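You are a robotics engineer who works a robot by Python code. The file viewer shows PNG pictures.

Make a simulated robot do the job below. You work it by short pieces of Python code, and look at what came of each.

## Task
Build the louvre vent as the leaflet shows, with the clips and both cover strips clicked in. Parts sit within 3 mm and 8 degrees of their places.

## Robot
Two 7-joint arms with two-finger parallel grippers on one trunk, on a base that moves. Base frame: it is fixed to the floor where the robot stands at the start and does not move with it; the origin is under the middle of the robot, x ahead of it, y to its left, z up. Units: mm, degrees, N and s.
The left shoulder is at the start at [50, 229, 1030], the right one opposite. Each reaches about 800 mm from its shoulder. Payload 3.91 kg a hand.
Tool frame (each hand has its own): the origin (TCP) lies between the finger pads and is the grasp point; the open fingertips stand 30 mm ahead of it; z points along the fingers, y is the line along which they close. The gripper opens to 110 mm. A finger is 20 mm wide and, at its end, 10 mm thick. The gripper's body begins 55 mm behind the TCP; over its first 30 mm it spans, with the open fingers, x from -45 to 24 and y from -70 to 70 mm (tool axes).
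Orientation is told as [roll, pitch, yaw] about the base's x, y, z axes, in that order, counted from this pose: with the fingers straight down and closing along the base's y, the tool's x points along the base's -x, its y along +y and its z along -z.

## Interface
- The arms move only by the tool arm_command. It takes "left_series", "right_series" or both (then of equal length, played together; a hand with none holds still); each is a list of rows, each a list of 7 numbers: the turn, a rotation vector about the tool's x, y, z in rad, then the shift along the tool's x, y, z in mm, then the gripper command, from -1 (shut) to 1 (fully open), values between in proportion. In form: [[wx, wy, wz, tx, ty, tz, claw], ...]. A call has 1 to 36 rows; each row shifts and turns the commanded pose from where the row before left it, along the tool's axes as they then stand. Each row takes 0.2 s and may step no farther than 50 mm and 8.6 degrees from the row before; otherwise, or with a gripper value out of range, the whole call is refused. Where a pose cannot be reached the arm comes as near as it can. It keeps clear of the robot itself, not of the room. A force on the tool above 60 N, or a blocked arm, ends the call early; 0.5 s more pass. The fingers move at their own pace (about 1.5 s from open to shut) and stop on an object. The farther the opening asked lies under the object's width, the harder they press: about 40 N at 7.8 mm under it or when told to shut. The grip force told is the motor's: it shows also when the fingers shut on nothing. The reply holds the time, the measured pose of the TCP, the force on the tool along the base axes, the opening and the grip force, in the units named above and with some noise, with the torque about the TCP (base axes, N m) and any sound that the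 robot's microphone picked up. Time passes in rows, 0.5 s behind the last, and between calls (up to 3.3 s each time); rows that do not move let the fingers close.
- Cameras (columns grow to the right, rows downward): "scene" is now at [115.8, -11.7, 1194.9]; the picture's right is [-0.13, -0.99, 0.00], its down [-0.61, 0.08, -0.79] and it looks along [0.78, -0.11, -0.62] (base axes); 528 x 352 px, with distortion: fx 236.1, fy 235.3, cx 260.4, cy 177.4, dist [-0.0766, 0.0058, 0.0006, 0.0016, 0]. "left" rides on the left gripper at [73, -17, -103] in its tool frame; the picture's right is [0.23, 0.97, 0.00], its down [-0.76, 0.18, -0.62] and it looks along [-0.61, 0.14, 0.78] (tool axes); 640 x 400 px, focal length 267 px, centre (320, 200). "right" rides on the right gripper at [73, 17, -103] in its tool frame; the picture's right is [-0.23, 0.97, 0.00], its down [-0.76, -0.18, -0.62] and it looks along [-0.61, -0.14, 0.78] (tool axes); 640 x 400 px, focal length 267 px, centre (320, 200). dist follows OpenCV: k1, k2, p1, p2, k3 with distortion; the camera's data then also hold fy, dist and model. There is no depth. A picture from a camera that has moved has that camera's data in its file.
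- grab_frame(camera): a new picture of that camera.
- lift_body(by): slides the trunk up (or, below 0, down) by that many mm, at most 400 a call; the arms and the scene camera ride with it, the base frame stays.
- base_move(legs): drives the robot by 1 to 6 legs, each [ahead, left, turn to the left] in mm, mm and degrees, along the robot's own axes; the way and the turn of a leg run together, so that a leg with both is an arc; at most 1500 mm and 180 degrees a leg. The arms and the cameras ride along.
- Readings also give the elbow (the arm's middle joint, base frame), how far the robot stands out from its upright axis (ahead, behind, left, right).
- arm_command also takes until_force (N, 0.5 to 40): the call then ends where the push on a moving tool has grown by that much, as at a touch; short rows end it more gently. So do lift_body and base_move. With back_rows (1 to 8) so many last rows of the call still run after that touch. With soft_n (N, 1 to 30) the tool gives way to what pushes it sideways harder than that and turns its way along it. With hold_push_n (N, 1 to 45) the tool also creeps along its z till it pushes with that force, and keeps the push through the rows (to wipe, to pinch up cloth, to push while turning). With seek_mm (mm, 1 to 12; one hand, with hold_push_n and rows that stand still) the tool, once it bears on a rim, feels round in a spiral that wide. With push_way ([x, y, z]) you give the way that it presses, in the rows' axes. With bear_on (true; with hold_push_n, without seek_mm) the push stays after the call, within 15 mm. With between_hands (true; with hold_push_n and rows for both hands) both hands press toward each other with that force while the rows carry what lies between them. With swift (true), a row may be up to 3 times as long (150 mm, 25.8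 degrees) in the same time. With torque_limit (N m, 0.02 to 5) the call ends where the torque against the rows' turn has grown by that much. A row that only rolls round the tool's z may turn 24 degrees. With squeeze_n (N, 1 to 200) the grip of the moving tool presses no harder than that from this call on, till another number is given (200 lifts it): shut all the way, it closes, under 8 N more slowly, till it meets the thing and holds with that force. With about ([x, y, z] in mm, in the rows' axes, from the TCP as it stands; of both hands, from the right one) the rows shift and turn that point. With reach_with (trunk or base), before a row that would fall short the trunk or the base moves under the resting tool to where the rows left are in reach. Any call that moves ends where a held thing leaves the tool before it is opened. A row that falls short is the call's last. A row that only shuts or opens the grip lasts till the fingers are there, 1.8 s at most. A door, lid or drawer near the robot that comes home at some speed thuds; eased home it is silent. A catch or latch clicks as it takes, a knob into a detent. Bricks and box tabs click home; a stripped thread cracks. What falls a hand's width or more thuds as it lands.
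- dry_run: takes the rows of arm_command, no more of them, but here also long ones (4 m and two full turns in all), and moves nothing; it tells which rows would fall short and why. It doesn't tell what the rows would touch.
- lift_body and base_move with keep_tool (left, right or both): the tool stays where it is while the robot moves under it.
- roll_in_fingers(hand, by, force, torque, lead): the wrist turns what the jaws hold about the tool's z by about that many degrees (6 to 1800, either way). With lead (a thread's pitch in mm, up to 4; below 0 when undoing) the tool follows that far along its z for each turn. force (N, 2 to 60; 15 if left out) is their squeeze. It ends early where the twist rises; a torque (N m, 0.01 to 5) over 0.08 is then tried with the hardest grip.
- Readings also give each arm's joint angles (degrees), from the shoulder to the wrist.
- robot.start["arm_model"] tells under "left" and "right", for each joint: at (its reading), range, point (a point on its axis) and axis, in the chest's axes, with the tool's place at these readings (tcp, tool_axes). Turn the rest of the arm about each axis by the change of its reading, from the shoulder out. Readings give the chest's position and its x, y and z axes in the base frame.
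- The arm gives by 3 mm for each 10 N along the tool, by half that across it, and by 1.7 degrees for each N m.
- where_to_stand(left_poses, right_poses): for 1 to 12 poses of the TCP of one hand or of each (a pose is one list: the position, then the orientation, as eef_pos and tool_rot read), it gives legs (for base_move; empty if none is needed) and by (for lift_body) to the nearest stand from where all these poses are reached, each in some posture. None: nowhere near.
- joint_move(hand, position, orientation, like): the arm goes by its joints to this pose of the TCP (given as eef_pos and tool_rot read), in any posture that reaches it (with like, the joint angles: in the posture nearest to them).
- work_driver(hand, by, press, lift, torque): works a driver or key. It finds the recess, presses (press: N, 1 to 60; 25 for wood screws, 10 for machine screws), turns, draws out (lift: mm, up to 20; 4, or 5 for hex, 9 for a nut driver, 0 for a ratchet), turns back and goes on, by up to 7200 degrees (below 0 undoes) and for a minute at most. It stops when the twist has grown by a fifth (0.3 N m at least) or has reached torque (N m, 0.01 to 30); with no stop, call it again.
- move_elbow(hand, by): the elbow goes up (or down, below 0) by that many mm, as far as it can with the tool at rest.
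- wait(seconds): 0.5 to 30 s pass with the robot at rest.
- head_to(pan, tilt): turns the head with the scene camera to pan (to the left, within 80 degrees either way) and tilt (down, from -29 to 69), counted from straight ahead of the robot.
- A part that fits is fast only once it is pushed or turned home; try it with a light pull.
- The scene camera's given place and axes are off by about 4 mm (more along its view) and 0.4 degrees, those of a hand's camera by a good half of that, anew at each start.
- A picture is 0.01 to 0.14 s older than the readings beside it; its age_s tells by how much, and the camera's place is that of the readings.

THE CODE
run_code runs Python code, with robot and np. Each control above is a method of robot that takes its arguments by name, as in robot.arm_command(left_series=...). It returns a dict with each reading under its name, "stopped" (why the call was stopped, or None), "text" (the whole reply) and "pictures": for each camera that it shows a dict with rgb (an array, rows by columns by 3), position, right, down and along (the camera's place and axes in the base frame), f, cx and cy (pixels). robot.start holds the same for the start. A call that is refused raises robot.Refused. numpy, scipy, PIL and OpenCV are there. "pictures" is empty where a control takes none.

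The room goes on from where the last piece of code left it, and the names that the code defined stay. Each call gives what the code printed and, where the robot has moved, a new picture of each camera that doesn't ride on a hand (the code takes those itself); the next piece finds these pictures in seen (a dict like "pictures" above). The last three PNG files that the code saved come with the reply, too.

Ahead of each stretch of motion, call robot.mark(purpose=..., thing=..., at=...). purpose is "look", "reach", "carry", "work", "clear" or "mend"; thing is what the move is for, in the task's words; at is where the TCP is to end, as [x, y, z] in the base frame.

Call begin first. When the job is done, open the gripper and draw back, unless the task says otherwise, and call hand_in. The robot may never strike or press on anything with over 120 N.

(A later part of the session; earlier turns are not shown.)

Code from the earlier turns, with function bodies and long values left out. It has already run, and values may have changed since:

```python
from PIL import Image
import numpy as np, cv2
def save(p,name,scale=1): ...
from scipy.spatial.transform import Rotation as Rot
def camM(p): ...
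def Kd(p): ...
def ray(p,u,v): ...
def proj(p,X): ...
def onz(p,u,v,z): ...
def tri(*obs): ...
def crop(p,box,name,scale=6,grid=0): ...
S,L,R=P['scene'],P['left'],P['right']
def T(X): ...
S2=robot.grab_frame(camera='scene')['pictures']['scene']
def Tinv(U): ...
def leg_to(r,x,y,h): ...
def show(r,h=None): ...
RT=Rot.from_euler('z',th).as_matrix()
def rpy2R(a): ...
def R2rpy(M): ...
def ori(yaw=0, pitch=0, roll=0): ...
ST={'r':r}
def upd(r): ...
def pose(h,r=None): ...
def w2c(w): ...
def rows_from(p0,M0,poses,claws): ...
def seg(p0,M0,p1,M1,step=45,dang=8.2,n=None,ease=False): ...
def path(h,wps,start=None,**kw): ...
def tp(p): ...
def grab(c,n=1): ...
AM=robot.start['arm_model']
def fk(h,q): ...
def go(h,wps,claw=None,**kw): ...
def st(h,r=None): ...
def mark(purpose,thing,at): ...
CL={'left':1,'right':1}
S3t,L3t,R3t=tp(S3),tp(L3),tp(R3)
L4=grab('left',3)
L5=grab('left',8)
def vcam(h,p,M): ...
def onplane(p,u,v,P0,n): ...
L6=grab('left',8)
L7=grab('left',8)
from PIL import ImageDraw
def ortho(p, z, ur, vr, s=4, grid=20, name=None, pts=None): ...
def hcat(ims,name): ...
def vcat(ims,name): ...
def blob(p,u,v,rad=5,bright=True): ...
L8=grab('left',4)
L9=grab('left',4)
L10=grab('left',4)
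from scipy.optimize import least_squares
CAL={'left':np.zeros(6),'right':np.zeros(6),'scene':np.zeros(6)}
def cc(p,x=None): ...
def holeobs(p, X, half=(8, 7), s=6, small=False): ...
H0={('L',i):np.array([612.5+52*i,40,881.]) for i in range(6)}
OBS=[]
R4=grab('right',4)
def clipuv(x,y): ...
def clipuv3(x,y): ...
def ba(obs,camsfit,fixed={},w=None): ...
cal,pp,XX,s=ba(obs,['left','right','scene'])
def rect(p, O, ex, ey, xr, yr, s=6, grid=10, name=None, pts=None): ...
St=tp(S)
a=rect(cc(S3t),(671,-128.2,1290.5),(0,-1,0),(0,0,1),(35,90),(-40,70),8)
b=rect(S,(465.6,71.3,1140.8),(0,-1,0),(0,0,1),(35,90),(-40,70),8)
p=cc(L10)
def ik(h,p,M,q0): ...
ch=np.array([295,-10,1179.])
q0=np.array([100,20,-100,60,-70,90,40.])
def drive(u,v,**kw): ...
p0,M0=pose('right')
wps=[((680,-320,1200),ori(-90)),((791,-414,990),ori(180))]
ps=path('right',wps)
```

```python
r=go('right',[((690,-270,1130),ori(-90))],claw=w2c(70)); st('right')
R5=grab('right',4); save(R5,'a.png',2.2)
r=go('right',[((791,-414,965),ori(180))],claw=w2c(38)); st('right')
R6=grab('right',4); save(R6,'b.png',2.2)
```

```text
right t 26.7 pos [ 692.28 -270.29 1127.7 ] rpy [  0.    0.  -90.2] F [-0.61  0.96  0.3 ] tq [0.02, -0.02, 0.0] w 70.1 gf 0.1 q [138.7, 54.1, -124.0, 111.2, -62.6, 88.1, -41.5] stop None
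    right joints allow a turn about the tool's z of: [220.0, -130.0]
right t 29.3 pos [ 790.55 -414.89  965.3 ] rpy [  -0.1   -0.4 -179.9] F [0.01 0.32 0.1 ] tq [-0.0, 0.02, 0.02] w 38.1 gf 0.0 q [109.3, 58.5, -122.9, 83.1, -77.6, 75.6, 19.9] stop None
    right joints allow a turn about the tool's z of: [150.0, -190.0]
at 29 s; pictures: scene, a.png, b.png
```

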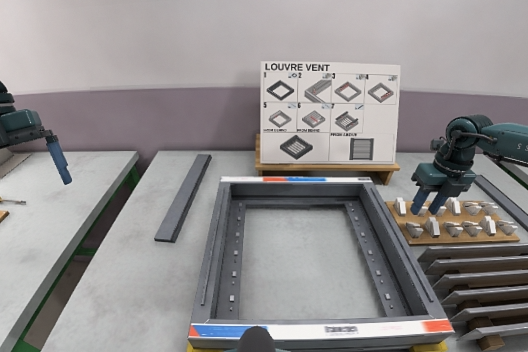

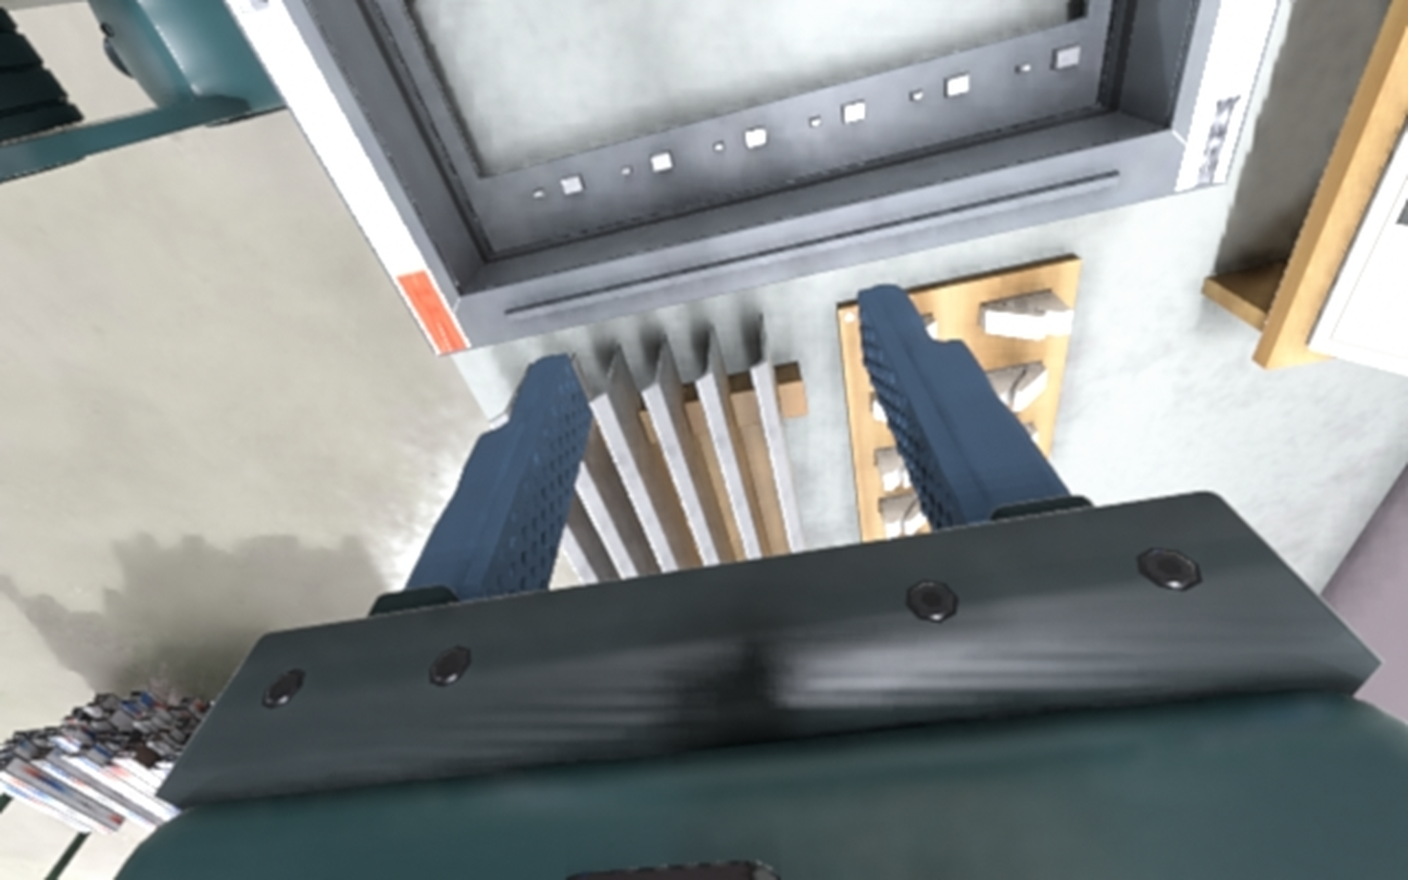

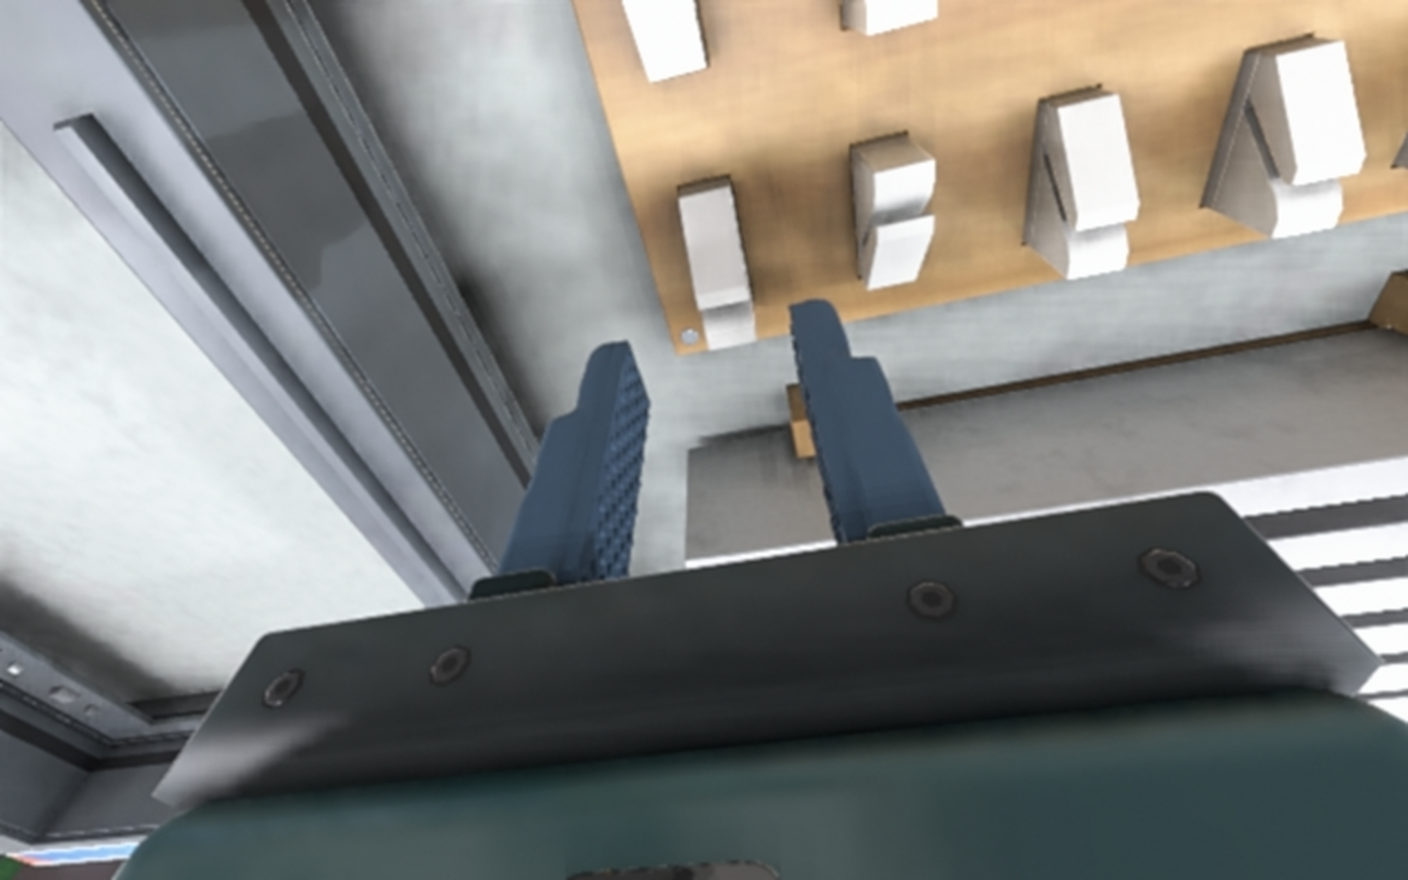

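```python
crop(R6,(295,40,445,170),'a.png',10,10)
crop(R6,(450,5,640,135),'b.png',8,10)
for k in H0:
    if k[0]=='R':
        o=holeobs(cc(R5),XX[k]); print(k,o[3],XX[k]); OBS.append((R5,k,o[0],'R5'))
```

```text
('R', 0) [ 610.78 -270.98  882.98] [ 612.88 -267.78  882.98]
('R', 1) [ 663.1  -271.05  883.13] [ 664.88 -267.72  883.13]
('R', 2) [ 715.28 -271.09  883.2 ] [ 716.86 -267.78  883.2 ]
('R', 3) [ 767.51 -271.21  883.23] [ 768.8  -267.81  883.23]
('R', 4) [ 819.43 -271.19  883.08] [ 820.58 -267.96  883.08]
('R', 5) [ 871.49 -271.18  883.27] [ 872.48 -268.07  883.27]
at 29 s; pictures: a.png, b.png
```

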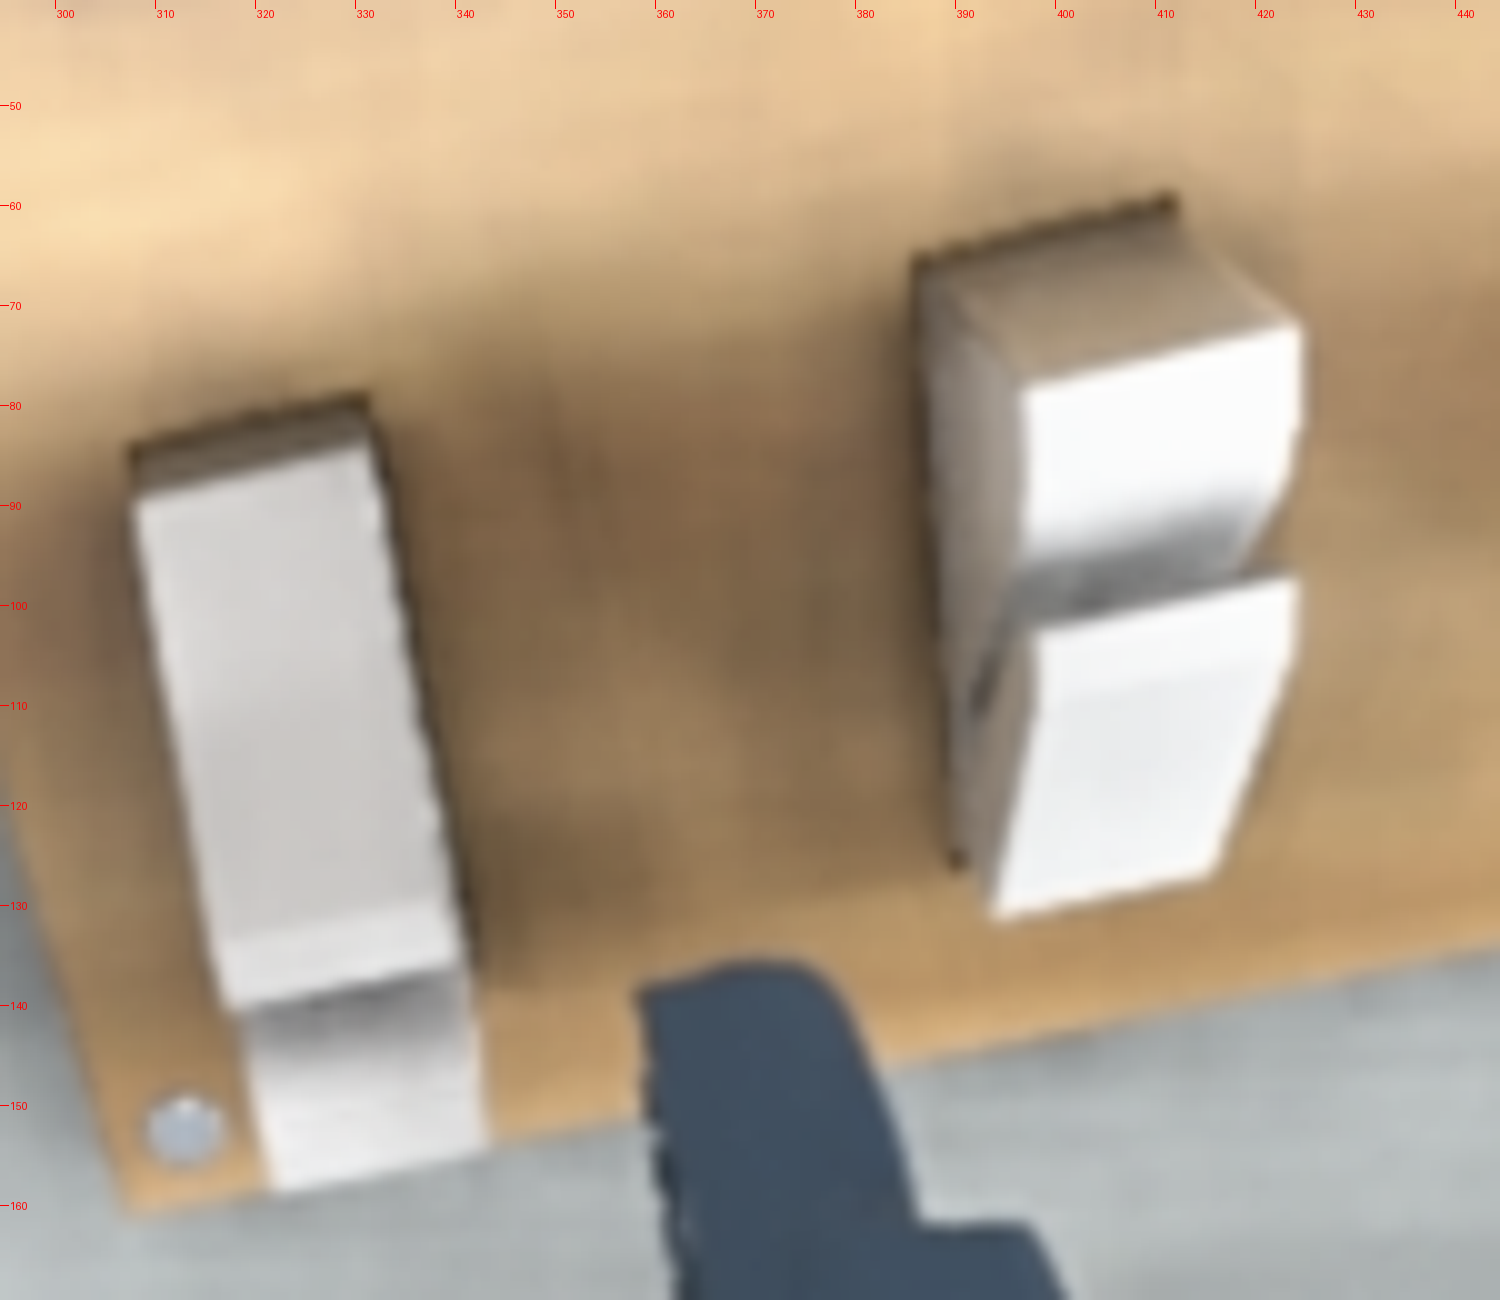

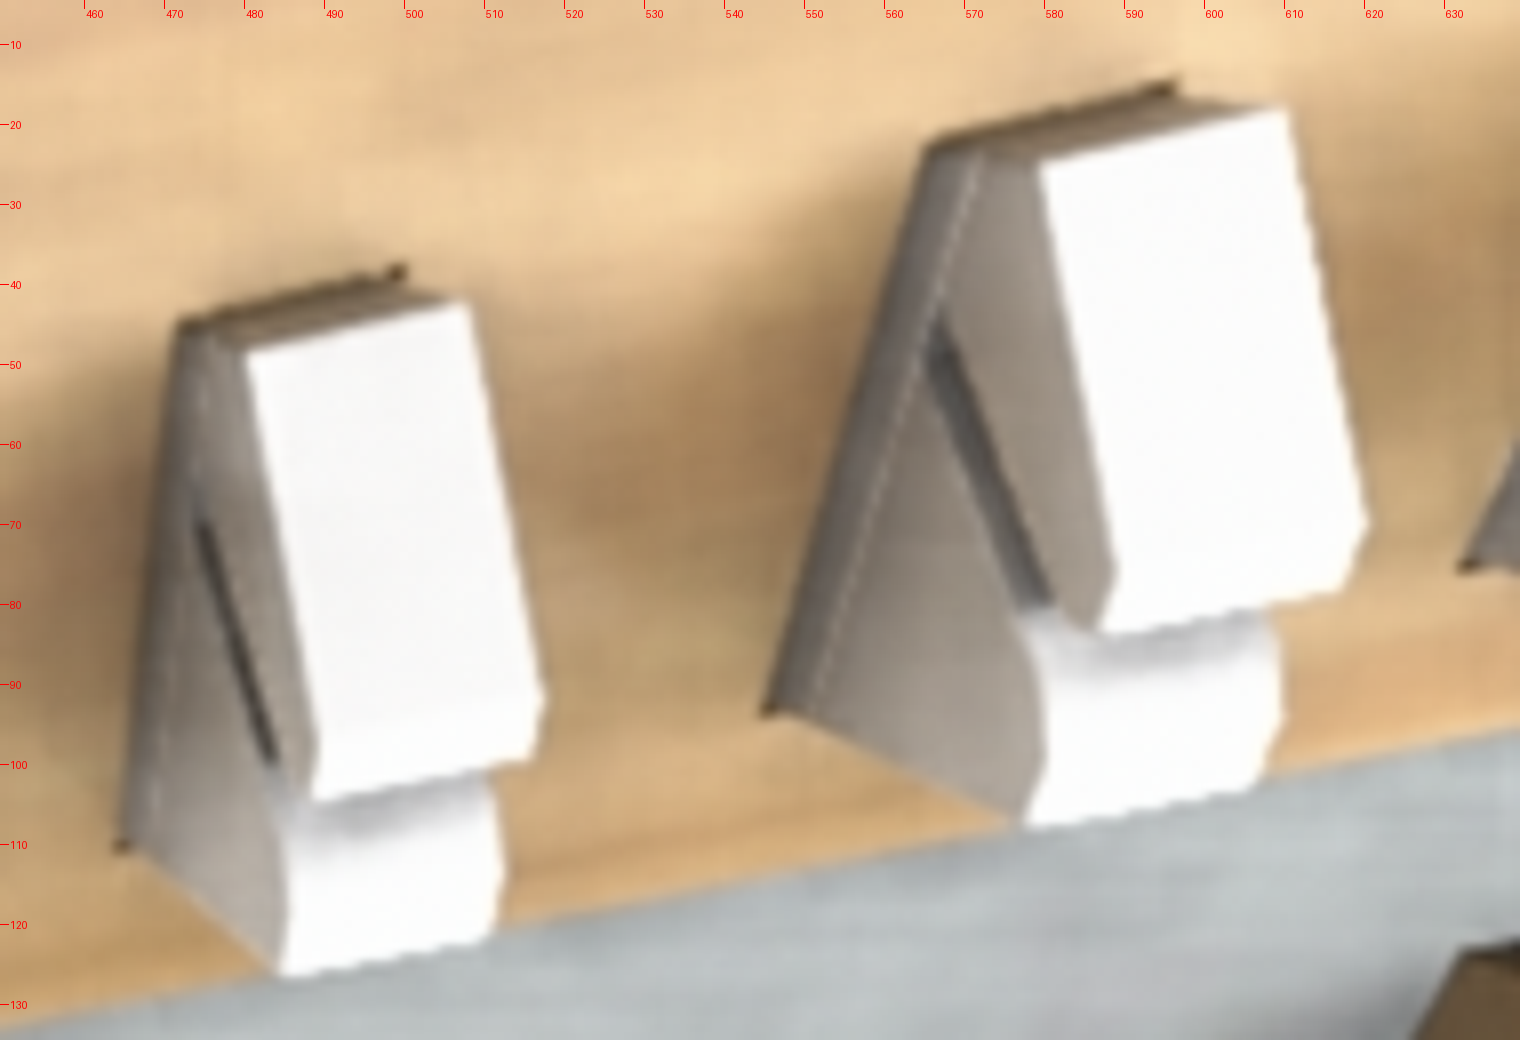

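```python
a_=lambda x,y:(295+x/10-.5,40+y/10-.5)
b_=lambda x,y:(450+x/8-.5,5+y/8-.5)
REV={'N0':0,'N1':1,'N2':0,'N3':0,'N4':1,'N5':0,'F0':1,'F1':0,'F2':0,'F3':1,'F4':0,'F5':0}
# (pic, clip, profile point, side(+1 = left in table frame), uv)
CO=[]
def add(p,clip,fn,d):
    for k,xy in d.items(): CO.append((p,clip,k[0],1 if k[1]=='L' else -1,fn(*xy)))
add(R6,'N0',a_,dict(AL=(272,1192),AR=(490,1148),DL=(226,1012),DR=(462,966),EL=(215,942),ER=(448,898),FL=(135,503),FR=(367,446)))
add(R6,'N1',a_,dict(AL=(1022,388),AR=(1301,326),DL=(1033,632),DR=(1298,577),EL=(1038,700),FL=(992,920),FR=(1214,878)))
add(R6,'N2',b_,dict(AL=(277,978),AR=(491,938),BL=(289,902),BR=(506,866),DL=(312,803),DR=(533,758),EL=(320,745),ER=(546,698),FL=(246,353),FR=(469,301)))
add(R6,'N3',b_,dict(AL=(1024,829),AR=(1256,788),BL=(1047,755),BR=(1285,712),DL=(1098,635),DR=(1345,588),EL=(1118,575),ER=(1369,522),FL=(1038,163),FR=(1286,105)))
add(L8,'F1',clipuv,dict(AL=(747,655),AR=(836,676),DL=(812,555),DR=(906,581),EL=(834,525),ER=(927,548),FL=(848,328),FR=(938,353)))
add(L8,'N0',clipuv,dict(AL=(166,1010),AR=(249,1027),DL=(211,932),DR=(300,952),FL=(245,722),FR=(329,742)))
add(L8,'N1',clipuv,dict(AL=(617,841),AR=(700,861),DL=(556,925),DR=(639,941),FL=(388,1012),FR=(470,1029)))
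add(L8,'N2',clipuv,dict(AL=(727,1127),AR=(806,1143),DL=(784,1056),DR=(872,1073),FL=(813,860),FR=(891,878)))
add(L8,'N3',clipuv,dict(AL=(986,1181),AR=(1063,1197),DL=(1053,1114),DR=(1137,1130),FL=(1078,922),FR=(1153,939)))
add(L8,'F0',clipuv,dict(AL=(610,251),AR=(710,281),DL=(536,370),DR=(645,396),FL=(350,529),FR=(442,554)))
add(L8,'F2',clipuv,dict(AL=(1048,732),AR=(1133,752),DL=(1124,640),DR=(1212,662),FL=(1156,415),FR=(1240,440)))
add(L3t,'F1',clipuv3,dict(AL=(843,676),AR=(764,660),FL=(905,805)))
add(L3t,'N0',clipuv3,dict(AL=(1021,413),AR=(943,398),FL=(1080,582)))
add(L3t,'N2',clipuv3,dict(AR=(427,275),DR=(447,345),FL=(618,474)))
add(L3t,'N3',clipuv3,dict(AR=(152,210),DR=(180,283),FL=(377,418)))
add(L3t,'N1',clipuv3,dict(AR=(738,540),AL=(808,549),FR=(748,325),FL=(820,338)))
PN='ABDEF'; prof0=np.array([[-22.5,33],[-15,33],[-2,33],[3,33],[22.5,11]])
def clip_pt(c,rev,prof,hw,name,side,zb):
    x,z=prof[PN.index(name)]
    return np.array([c[0]+(-x if rev else x),c[1]+side*hw,zb+z])
def ba2(OBS,CO,TIP=[]):
    clips=sorted(set(o[1] for o in CO))
    pics=[]
    for o in list(OBS)+list(CO):
        if not any(o[0] is p for p in pics): pics.append(o[0])
    cams_=['left','right','scene']; npic=len(pics)
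    C0=np.array([[791.5 if c[0]=='N' else 867,-414-55*int(c[1])] for c in clips])
    def unpack(x):
        i=18; cal={c:x[6*j:6*j+6] for j,c in enumerate(cams_)}
        pp=x[i:i+6*npic].reshape(-1,6); i+=6*npic
        hg=x[i:i+6]; i+=6
        prof=x[i:i+10].reshape(5,2); i+=10
        hw=x[i]; i+=1
        return cal,pp,hg,prof,hw,x[i:].reshape(-1,2)
    def holes(hg):
        u0,vc,z,ang,pit,half=hg; a=np.radians(ang); out={}
        for s_,sg in (('L',1),('R',-1)):
            for i in range(6):
                x=(i-2.5)*pit; y=sg*half
                out[(s_,i)]=np.array([u0+x*np.cos(a)-y*np.sin(a),vc+x*np.sin(a)+y*np.cos(a),z])
        return out
    def f(x,det=False):
        cal,pp,hg,prof,hw,C=unpack(x); Hh=holes(hg); res=[];dd=[]
        for j,p in enumerate(pics):
            q=cc(p,cal[p['cam']]+pp[j])
            X=[Hh[o[1]] for o in OBS if o[0] is p]+[clip_pt(C[clips.index(o[1])],REV[o[1]],prof,hw,o[2],o[3],859) for o in CO if o[0] is p]
            U=[o[2] for o in OBS if o[0] is p]+[o[4] for o in CO if o[0] is p]
            e=proj(q,X)-np.array(U); res+=list((e/0.4).ravel()); dd.append((p['cam'],p.get('id'),round(float(np.sqrt((e**2).mean())),2)))
        for c in cams_: res+=list(cal[c]/(np.array([2.5,2.5,2.5,.25,.25,.25])*(1.7 if c=='scene' else 1)))
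        res+=list((pp/np.array([.6,.6,.6,.07,.07,.07])).ravel())
        res.append((prof[0,0]+prof[4,0])/0.05)
        return dd if det else np.array(res)
    x0=np.r_[np.concatenate([CAL[c] for c in cams_]),np.zeros(6*npic),[743,-114.5,883,0,52,153.5],prof0.ravel(),8,C0.ravel()]
    s=least_squares(f,x0,loss='soft_l1')
    cal,pp,hg,prof,hw,C=unpack(s.x)
    print(cal,'\nhg',hg,'\nprof',prof.tolist(),hw,'\n',dict(zip(clips,C))); 
    for d_,p_ in zip(f(s.x,True),pp): print(d_,p_)
    return cal,holes(hg),prof,hw,dict(zip(clips,C))
cal,HH,prof,hw,CP=ba2(OBS,CO)
# finger tips in the tool frame
pR,MR=pose('right')
for c in (np.zeros(6),cal['right']):
    for uv in [(358,138.3),(285,155.3),(295.3,183)]:
        print(MR.T@(onplane(cc(R6,c),*uv,pR+30*MR[:,2],MR[:,2])-pR),end=' ')
    print()
```

```text
{'left': array([ 2.18,  3.71, -2.72,  0.19,  0.25,  0.03]), 'right': array([-2.14, -2.52,  1.31, -0.1 , -0.11,  0.01]), 'scene': array([ 2.07,  1.21, -4.21, -0.26,  0.31, -0.13])} 
hg [ 742.24 -114.87  883.97   -0.15   52.    153.76] 
prof [[-22.090707468103005, 34.21076420829445], [-16.050874999176987, 33.895068814543116], [-6.913991626214954, 34.4454435167988], [-2.3248370530355795, 34.08734581984383], [22.090707484735482, 14.197012495832315]] 8.216928670521543 
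 {'F0': array([ 866.64, -415.79]), 'F1': array([ 866.36, -472.23]), 'F2': array([ 866.23, -528.37]), 'N0': array([ 790.2 , -415.73]), 'N1': array([ 790.22, -471.73]), 'N2': array([ 789.99, -528.  ]), 'N3': array([ 789.98, -584.2 ])}
('left', None, 0.34) [-0.08 -0.25 -0.43  0.06 -0.03  0.01]
('left', 0, 0.1) [ 0.12  0.17  0.26 -0.04  0.01  0.03]
('left', 5, 0.27) [ 0.51 -0.01  0.4   0.02  0.06 -0.05]
('left', 6, 0.14) [-0.39  0.2  -0.39 -0.01 -0.01  0.01]
('right', None, 0.12) [-0.03  0.14 -0.23 -0.02  0.03  0.01]
('scene', None, 0.12) [ 0.07  0.02 -0.08 -0.    0.01 -0.  ]
('right', 8, 0.12) [-0.14  0.11  0.29 -0.04 -0.06 -0.  ]
('scene', 9, 0.19) [-0.03  0.01  0.02 -0.   -0.   -0.  ]
('right', 10, 0.09) [ 0.98 -0.52 -0.07  0.04  0.04  0.03]
('right', 11, 0.26) [-0.65  0.04  0.09  0.01 -0.02 -0.04]
[ 6.66 22.07 30.  ] [  5.61 -19.12  30.  ] [-13.79 -18.8   30.  ] 
[ 9.34 19.82 30.  ] [  8.33 -20.61  30.  ] [-10.73 -20.32  30.  ]
at 29 s; pictures: none, as the robot has not moved
```

```python
CAL.update(cal)
def grip(h,c,n=1,**kw):
    CL[h]=c
    return upd(robot.arm_command(**{h+'_series':[[0,0,0,0,0,0,c]]*n},**kw))
mark('reach','first clip',[790.2,-415.7,896])
r=go('right',[((790.2,-415.7,896),ori(180),dict(step=25))],claw=w2c(30)); st('right')
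R7=grab('right',4)
r=grip('right',-1); st('right')
R8=grab('right',4)
crop(R7,(200,40,480,280),'a.png',5,10);crop(R8,(200,40,480,280),'b.png',5,10)
```

```text
right t 30.3 pos [ 791.83 -416.08  897.6 ] rpy [  -0.1    0.2 -179.7] F [-0.01 -0.63  0.4 ] tq [0.0, 0.0, -0.03] w 30.0 gf 0.1 q [100.6, 56.9, -123.4, 80.7, -79.5, 66.9, 19.6] stop None
    right joints allow a turn about the tool's z of: [150.0, -190.0]
right t 31.0 pos [ 791.67 -416.24  897.8 ] rpy [  -0.1    0.2 -179.7] F [0.38 0.18 0.2 ] tq [-0.02, 0.02, -0.02] w 15.1 gf 40.1 q [100.7, 57.0, -123.4, 80.7, -79.6, 66.9, 19.7] stop None
    right joints allow a turn about the tool's z of: [150.0, -190.0]
at 31 s; pictures: scene, a.png, b.png
```

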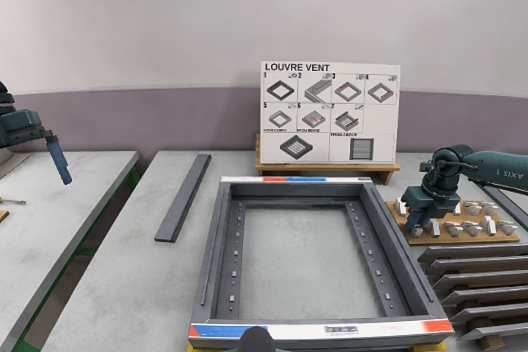

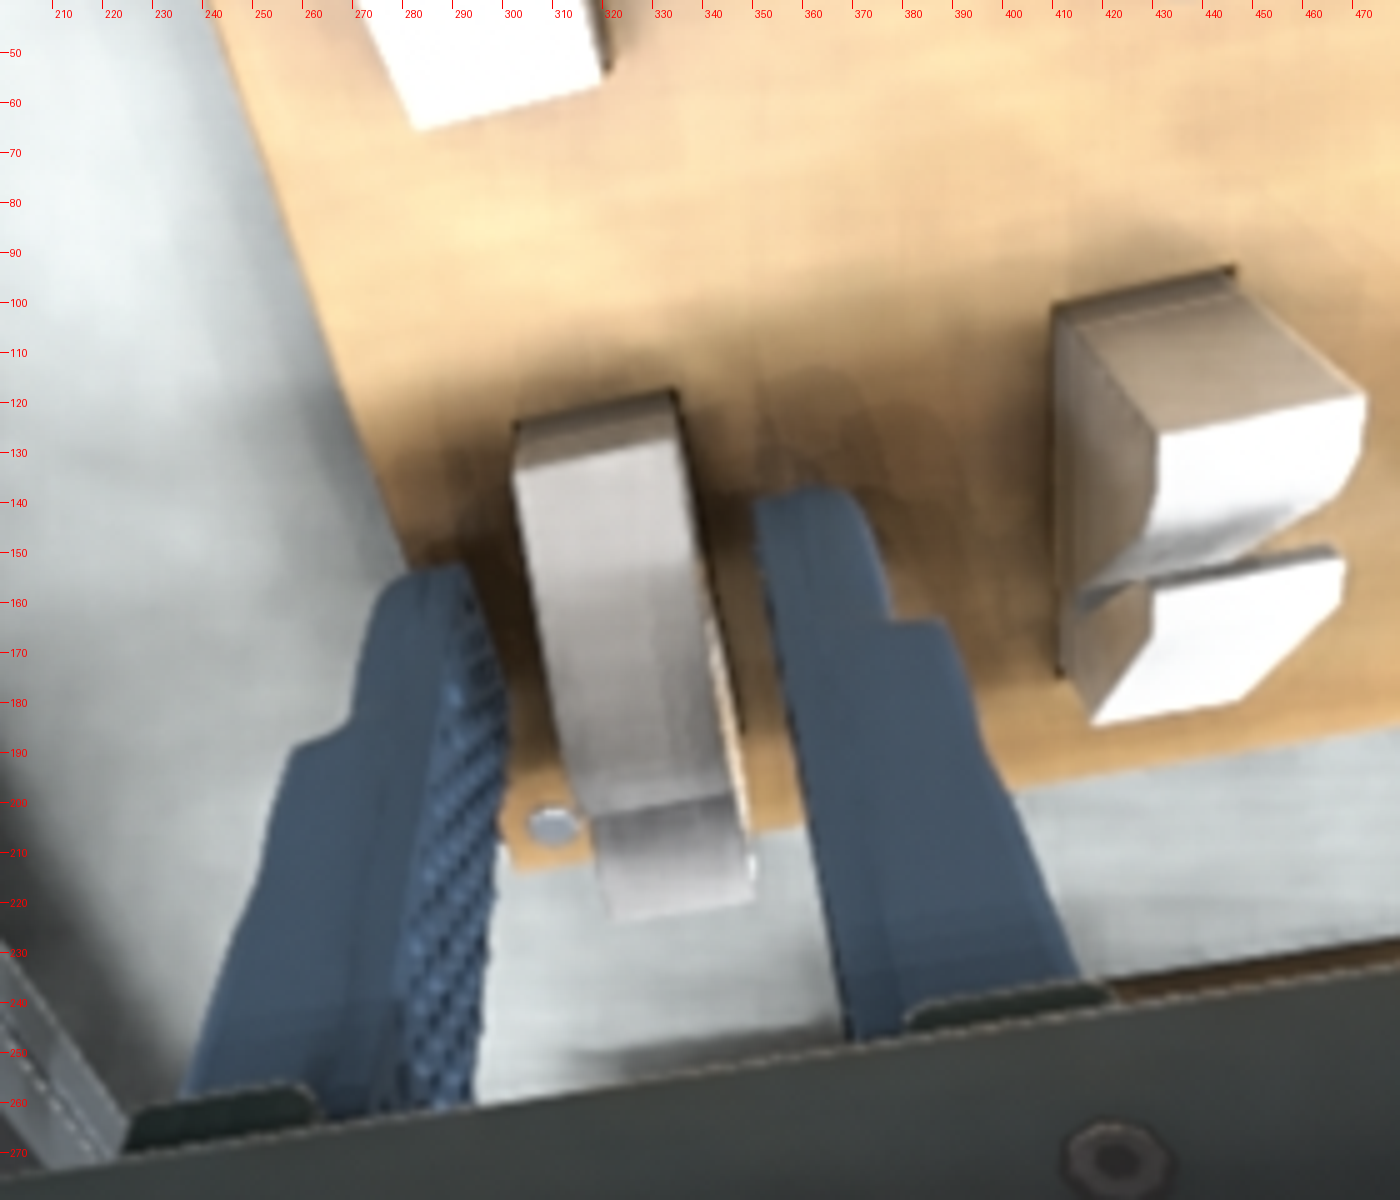

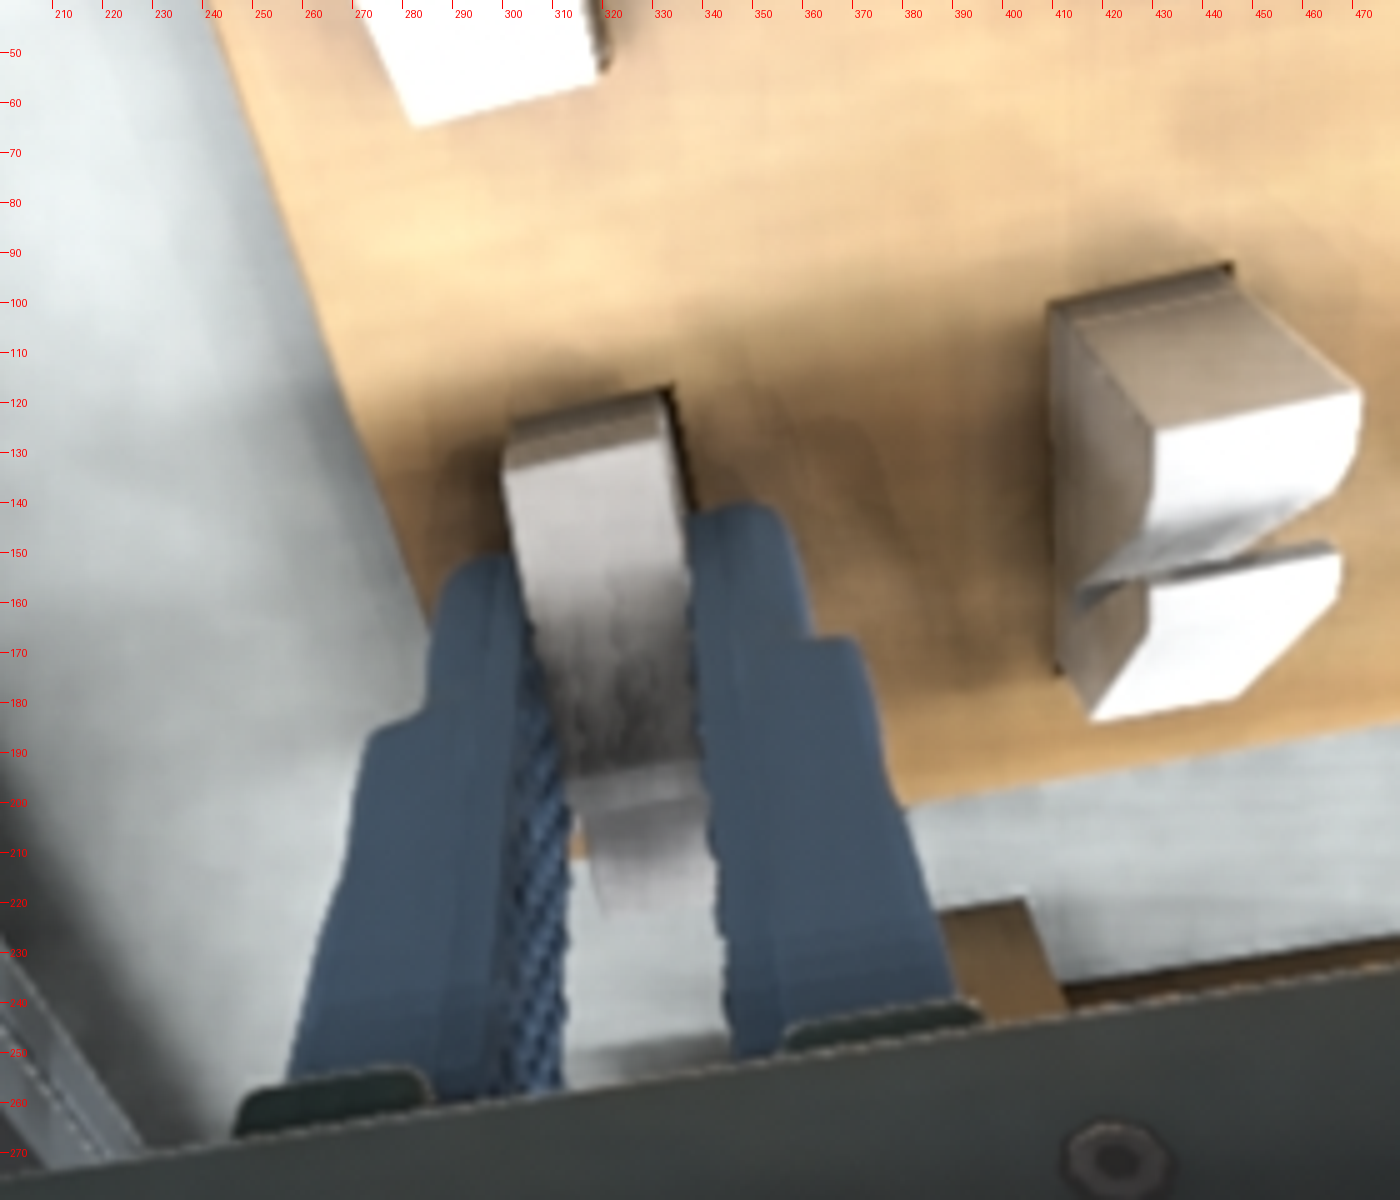

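```python
CMD={h:pose(h) for h in ('left','right')}
LOG=[]
def go(h,wps,claw=None,resync=False,**kw):
    pk={k:kw.pop(k) for k in list(kw) if k in('step','dang','n')}
    if resync: CMD[h]=pose(h)
    p,M=CMD[h]; ps=path(h,wps,start=(p,M),**pk)
    return run(h,ps,claw,**kw)
def run(h,ps,claw=None,**kw):
    p,M=CMD[h]
    c=claw if claw is not None else CL[h]
    cl=list(c) if isinstance(c,(list,np.ndarray)) else [c]*len(ps)
    rows=rows_from(p,M,ps,cl)
    for i in range(0,len(rows),36):
        r=upd(robot.arm_command(**{h+'_series':rows[i:i+36]},**kw))
        if r['stopped']: break
    CL[h]=cl[-1]
    if r['stopped'] or 'hold_push_n' in kw or 'soft_n' in kw: CMD[h]=pose(h)
    else:
        CMD[h]=ps[-1]; q,N=pose(h)
        e=q-ps[-1][0]; ea=np.degrees(Rot.from_matrix(N@ps[-1][1].T).as_rotvec())
        LOG.append((h,ps[-1][0],e,ea)); print('   err',e,ea)
    return r
PG,MG=pose('right')
mark('carry','first clip',[603,39,921])
r=go('right',[(PG+[0,0,60],MG,dict(step=20))]); st('right')
R9=grab('right',4); crop(R9,(240,30,440,240),'a.png',6,10)
S5=grab('scene',4); crop(S5,(380,160,480,260),'b.png',10,10)
```

```text
err [-1.15  0.94 -0.7 ] [0. 0. 0.]
right t 32.0 pos [ 790.51 -415.3   957.1 ] rpy [  -0.1    0.2 -179.7] F [-1.26  0.34  0.8 ] tq [-0.05, 0.01, 0.0] w 15.1 gf 40.2 q [108.5, 58.8, -123.2, 83.5, -78.2, 74.0, 20.1] stop None
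    right joints allow a turn about the tool's z of: [150.0, -190.0]
at 32 s; pictures: scene, a.png, b.png
```

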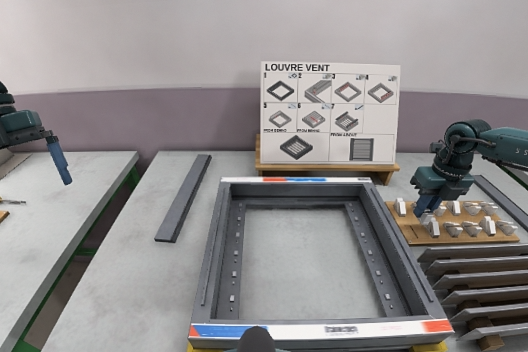

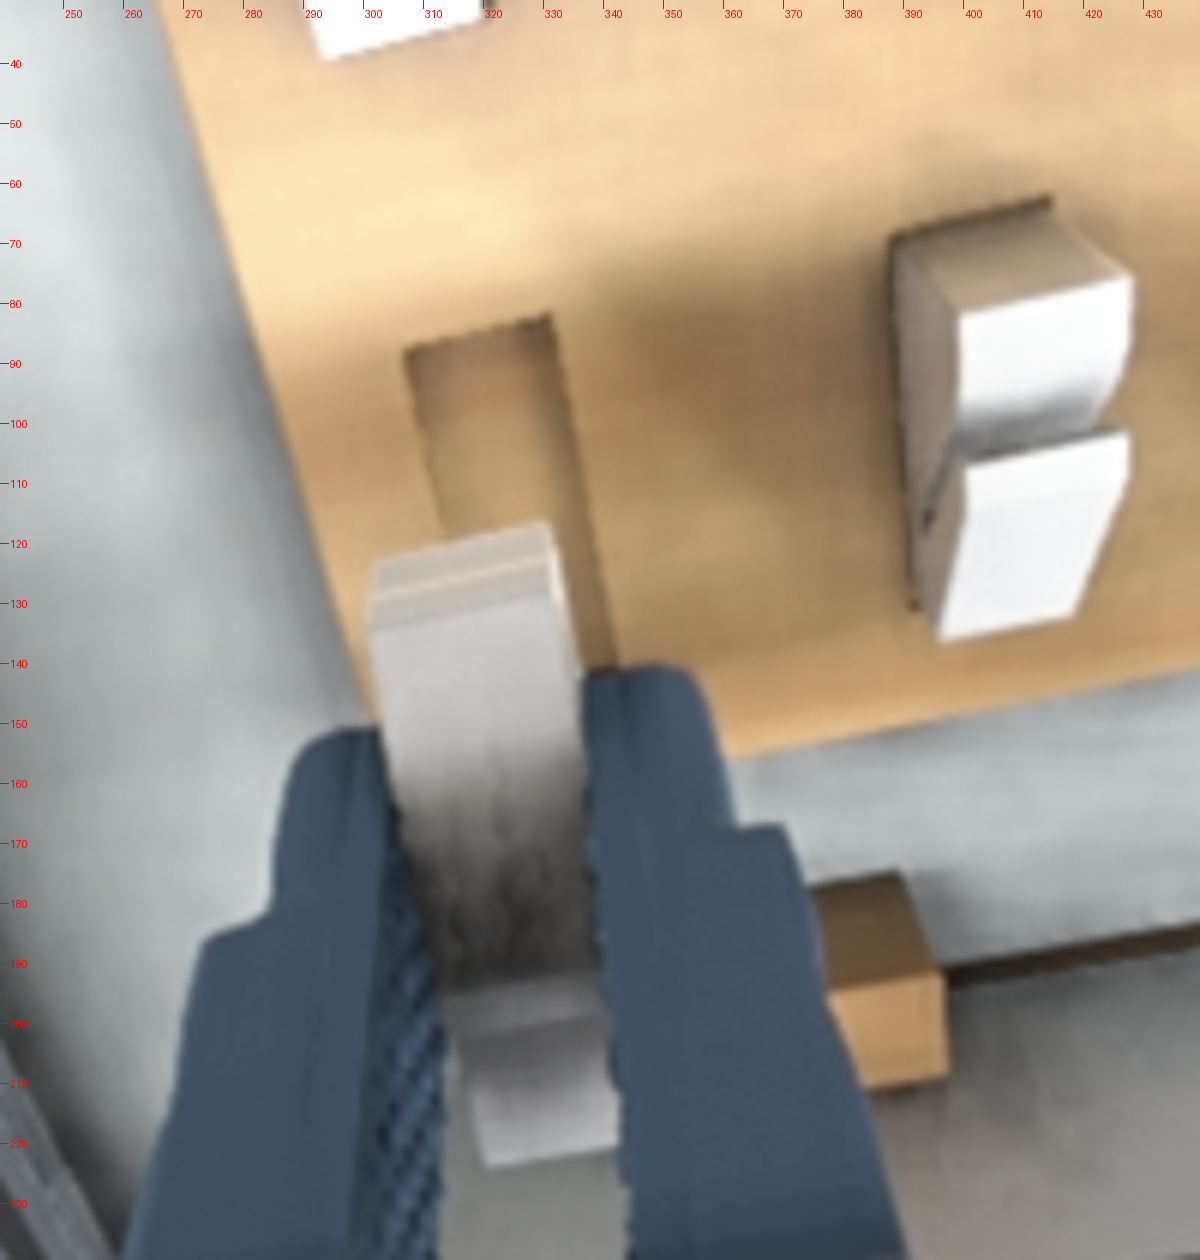

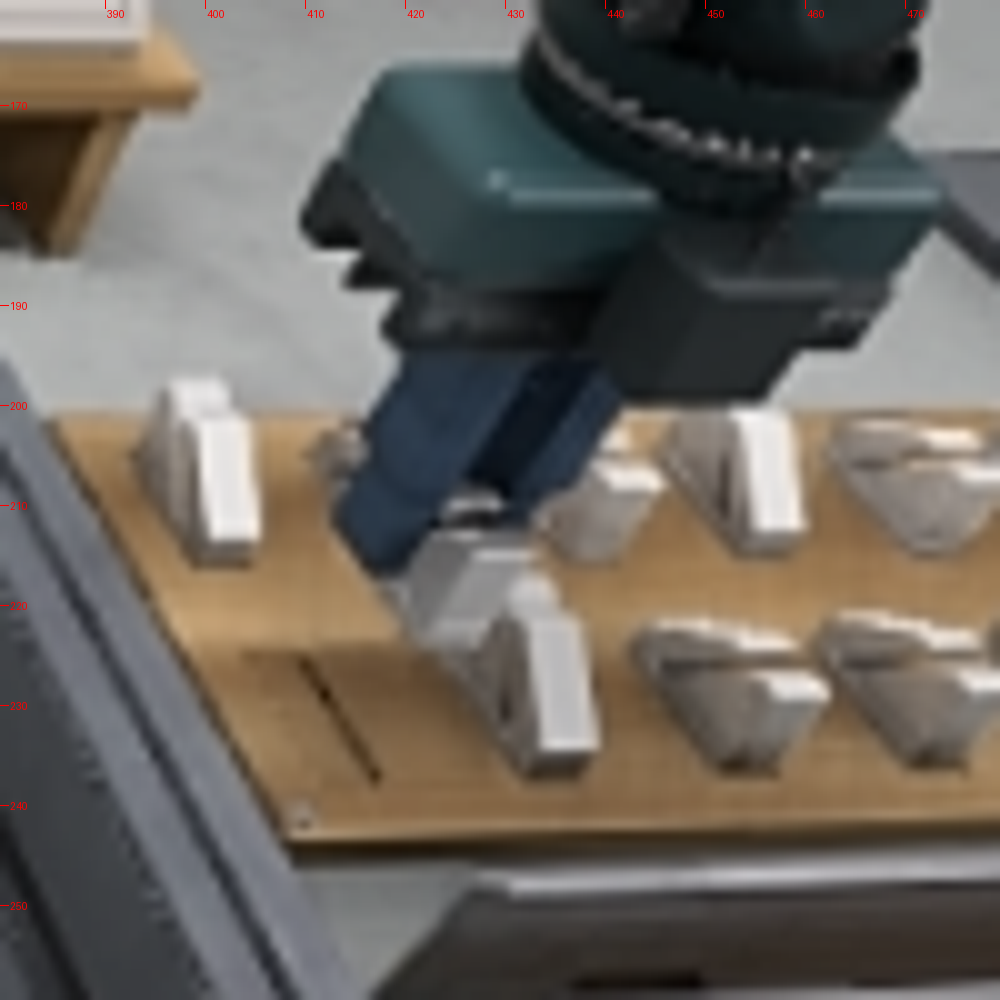

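```python
# leaflet plane from panel corners seen in two pictures
c5,c6,c7=cc(L5),cc(L6),cc(L7)
A=tri((c5,(330+672/5-.5),(690/5-.5)),(c6,40+1548/3-.5,122/3-.5));print(A)
B=tri((c5,832/2.4,271/2.4),(c6,40+1128/3-.5,3/3-.5));print(B)
C=tri((c5,774/2.4,512/2.4),(c6,40+992/3-.5,408/3-.5));print(C)
D=tri((c5,497/2.4,459/2.4),(c6,40+604/3-.5,316/3-.5));print(D)
Pm=np.array([A[0],B[0],C[0],D[0]]);O=Pm.mean(0);n=np.linalg.svd(Pm-O)[2][2];n*=np.sign(n[2]);print(n)
ex=np.cross([0,0,1.],n);ex/=np.linalg.norm(ex);ey=np.cross(n,ex);print(ex,ey)
rect(c5,B[0],ex,ey,(-108,8),(-5,85),13,10,'a.png')
rect(c5,B[0],ex,ey,(95,210),(0,95),13,10,'b.png')
```

```text
(array([1083.92, -324.  , 1096.23]), [0.1, 0.1])
(array([1079.67, -223.59, 1096.48]), [0.1, 0.1])
(array([1037.75, -223.7 , 1023.27]), [0.3, 0.3])
(array([1036.99, -127.84, 1026.77]), [0.2, 0.2])
[-0.87 -0.03  0.5 ]
[ 0.04 -1.    0.  ] [0.5  0.02 0.87]
at 32 s; pictures: a.png, b.png
```

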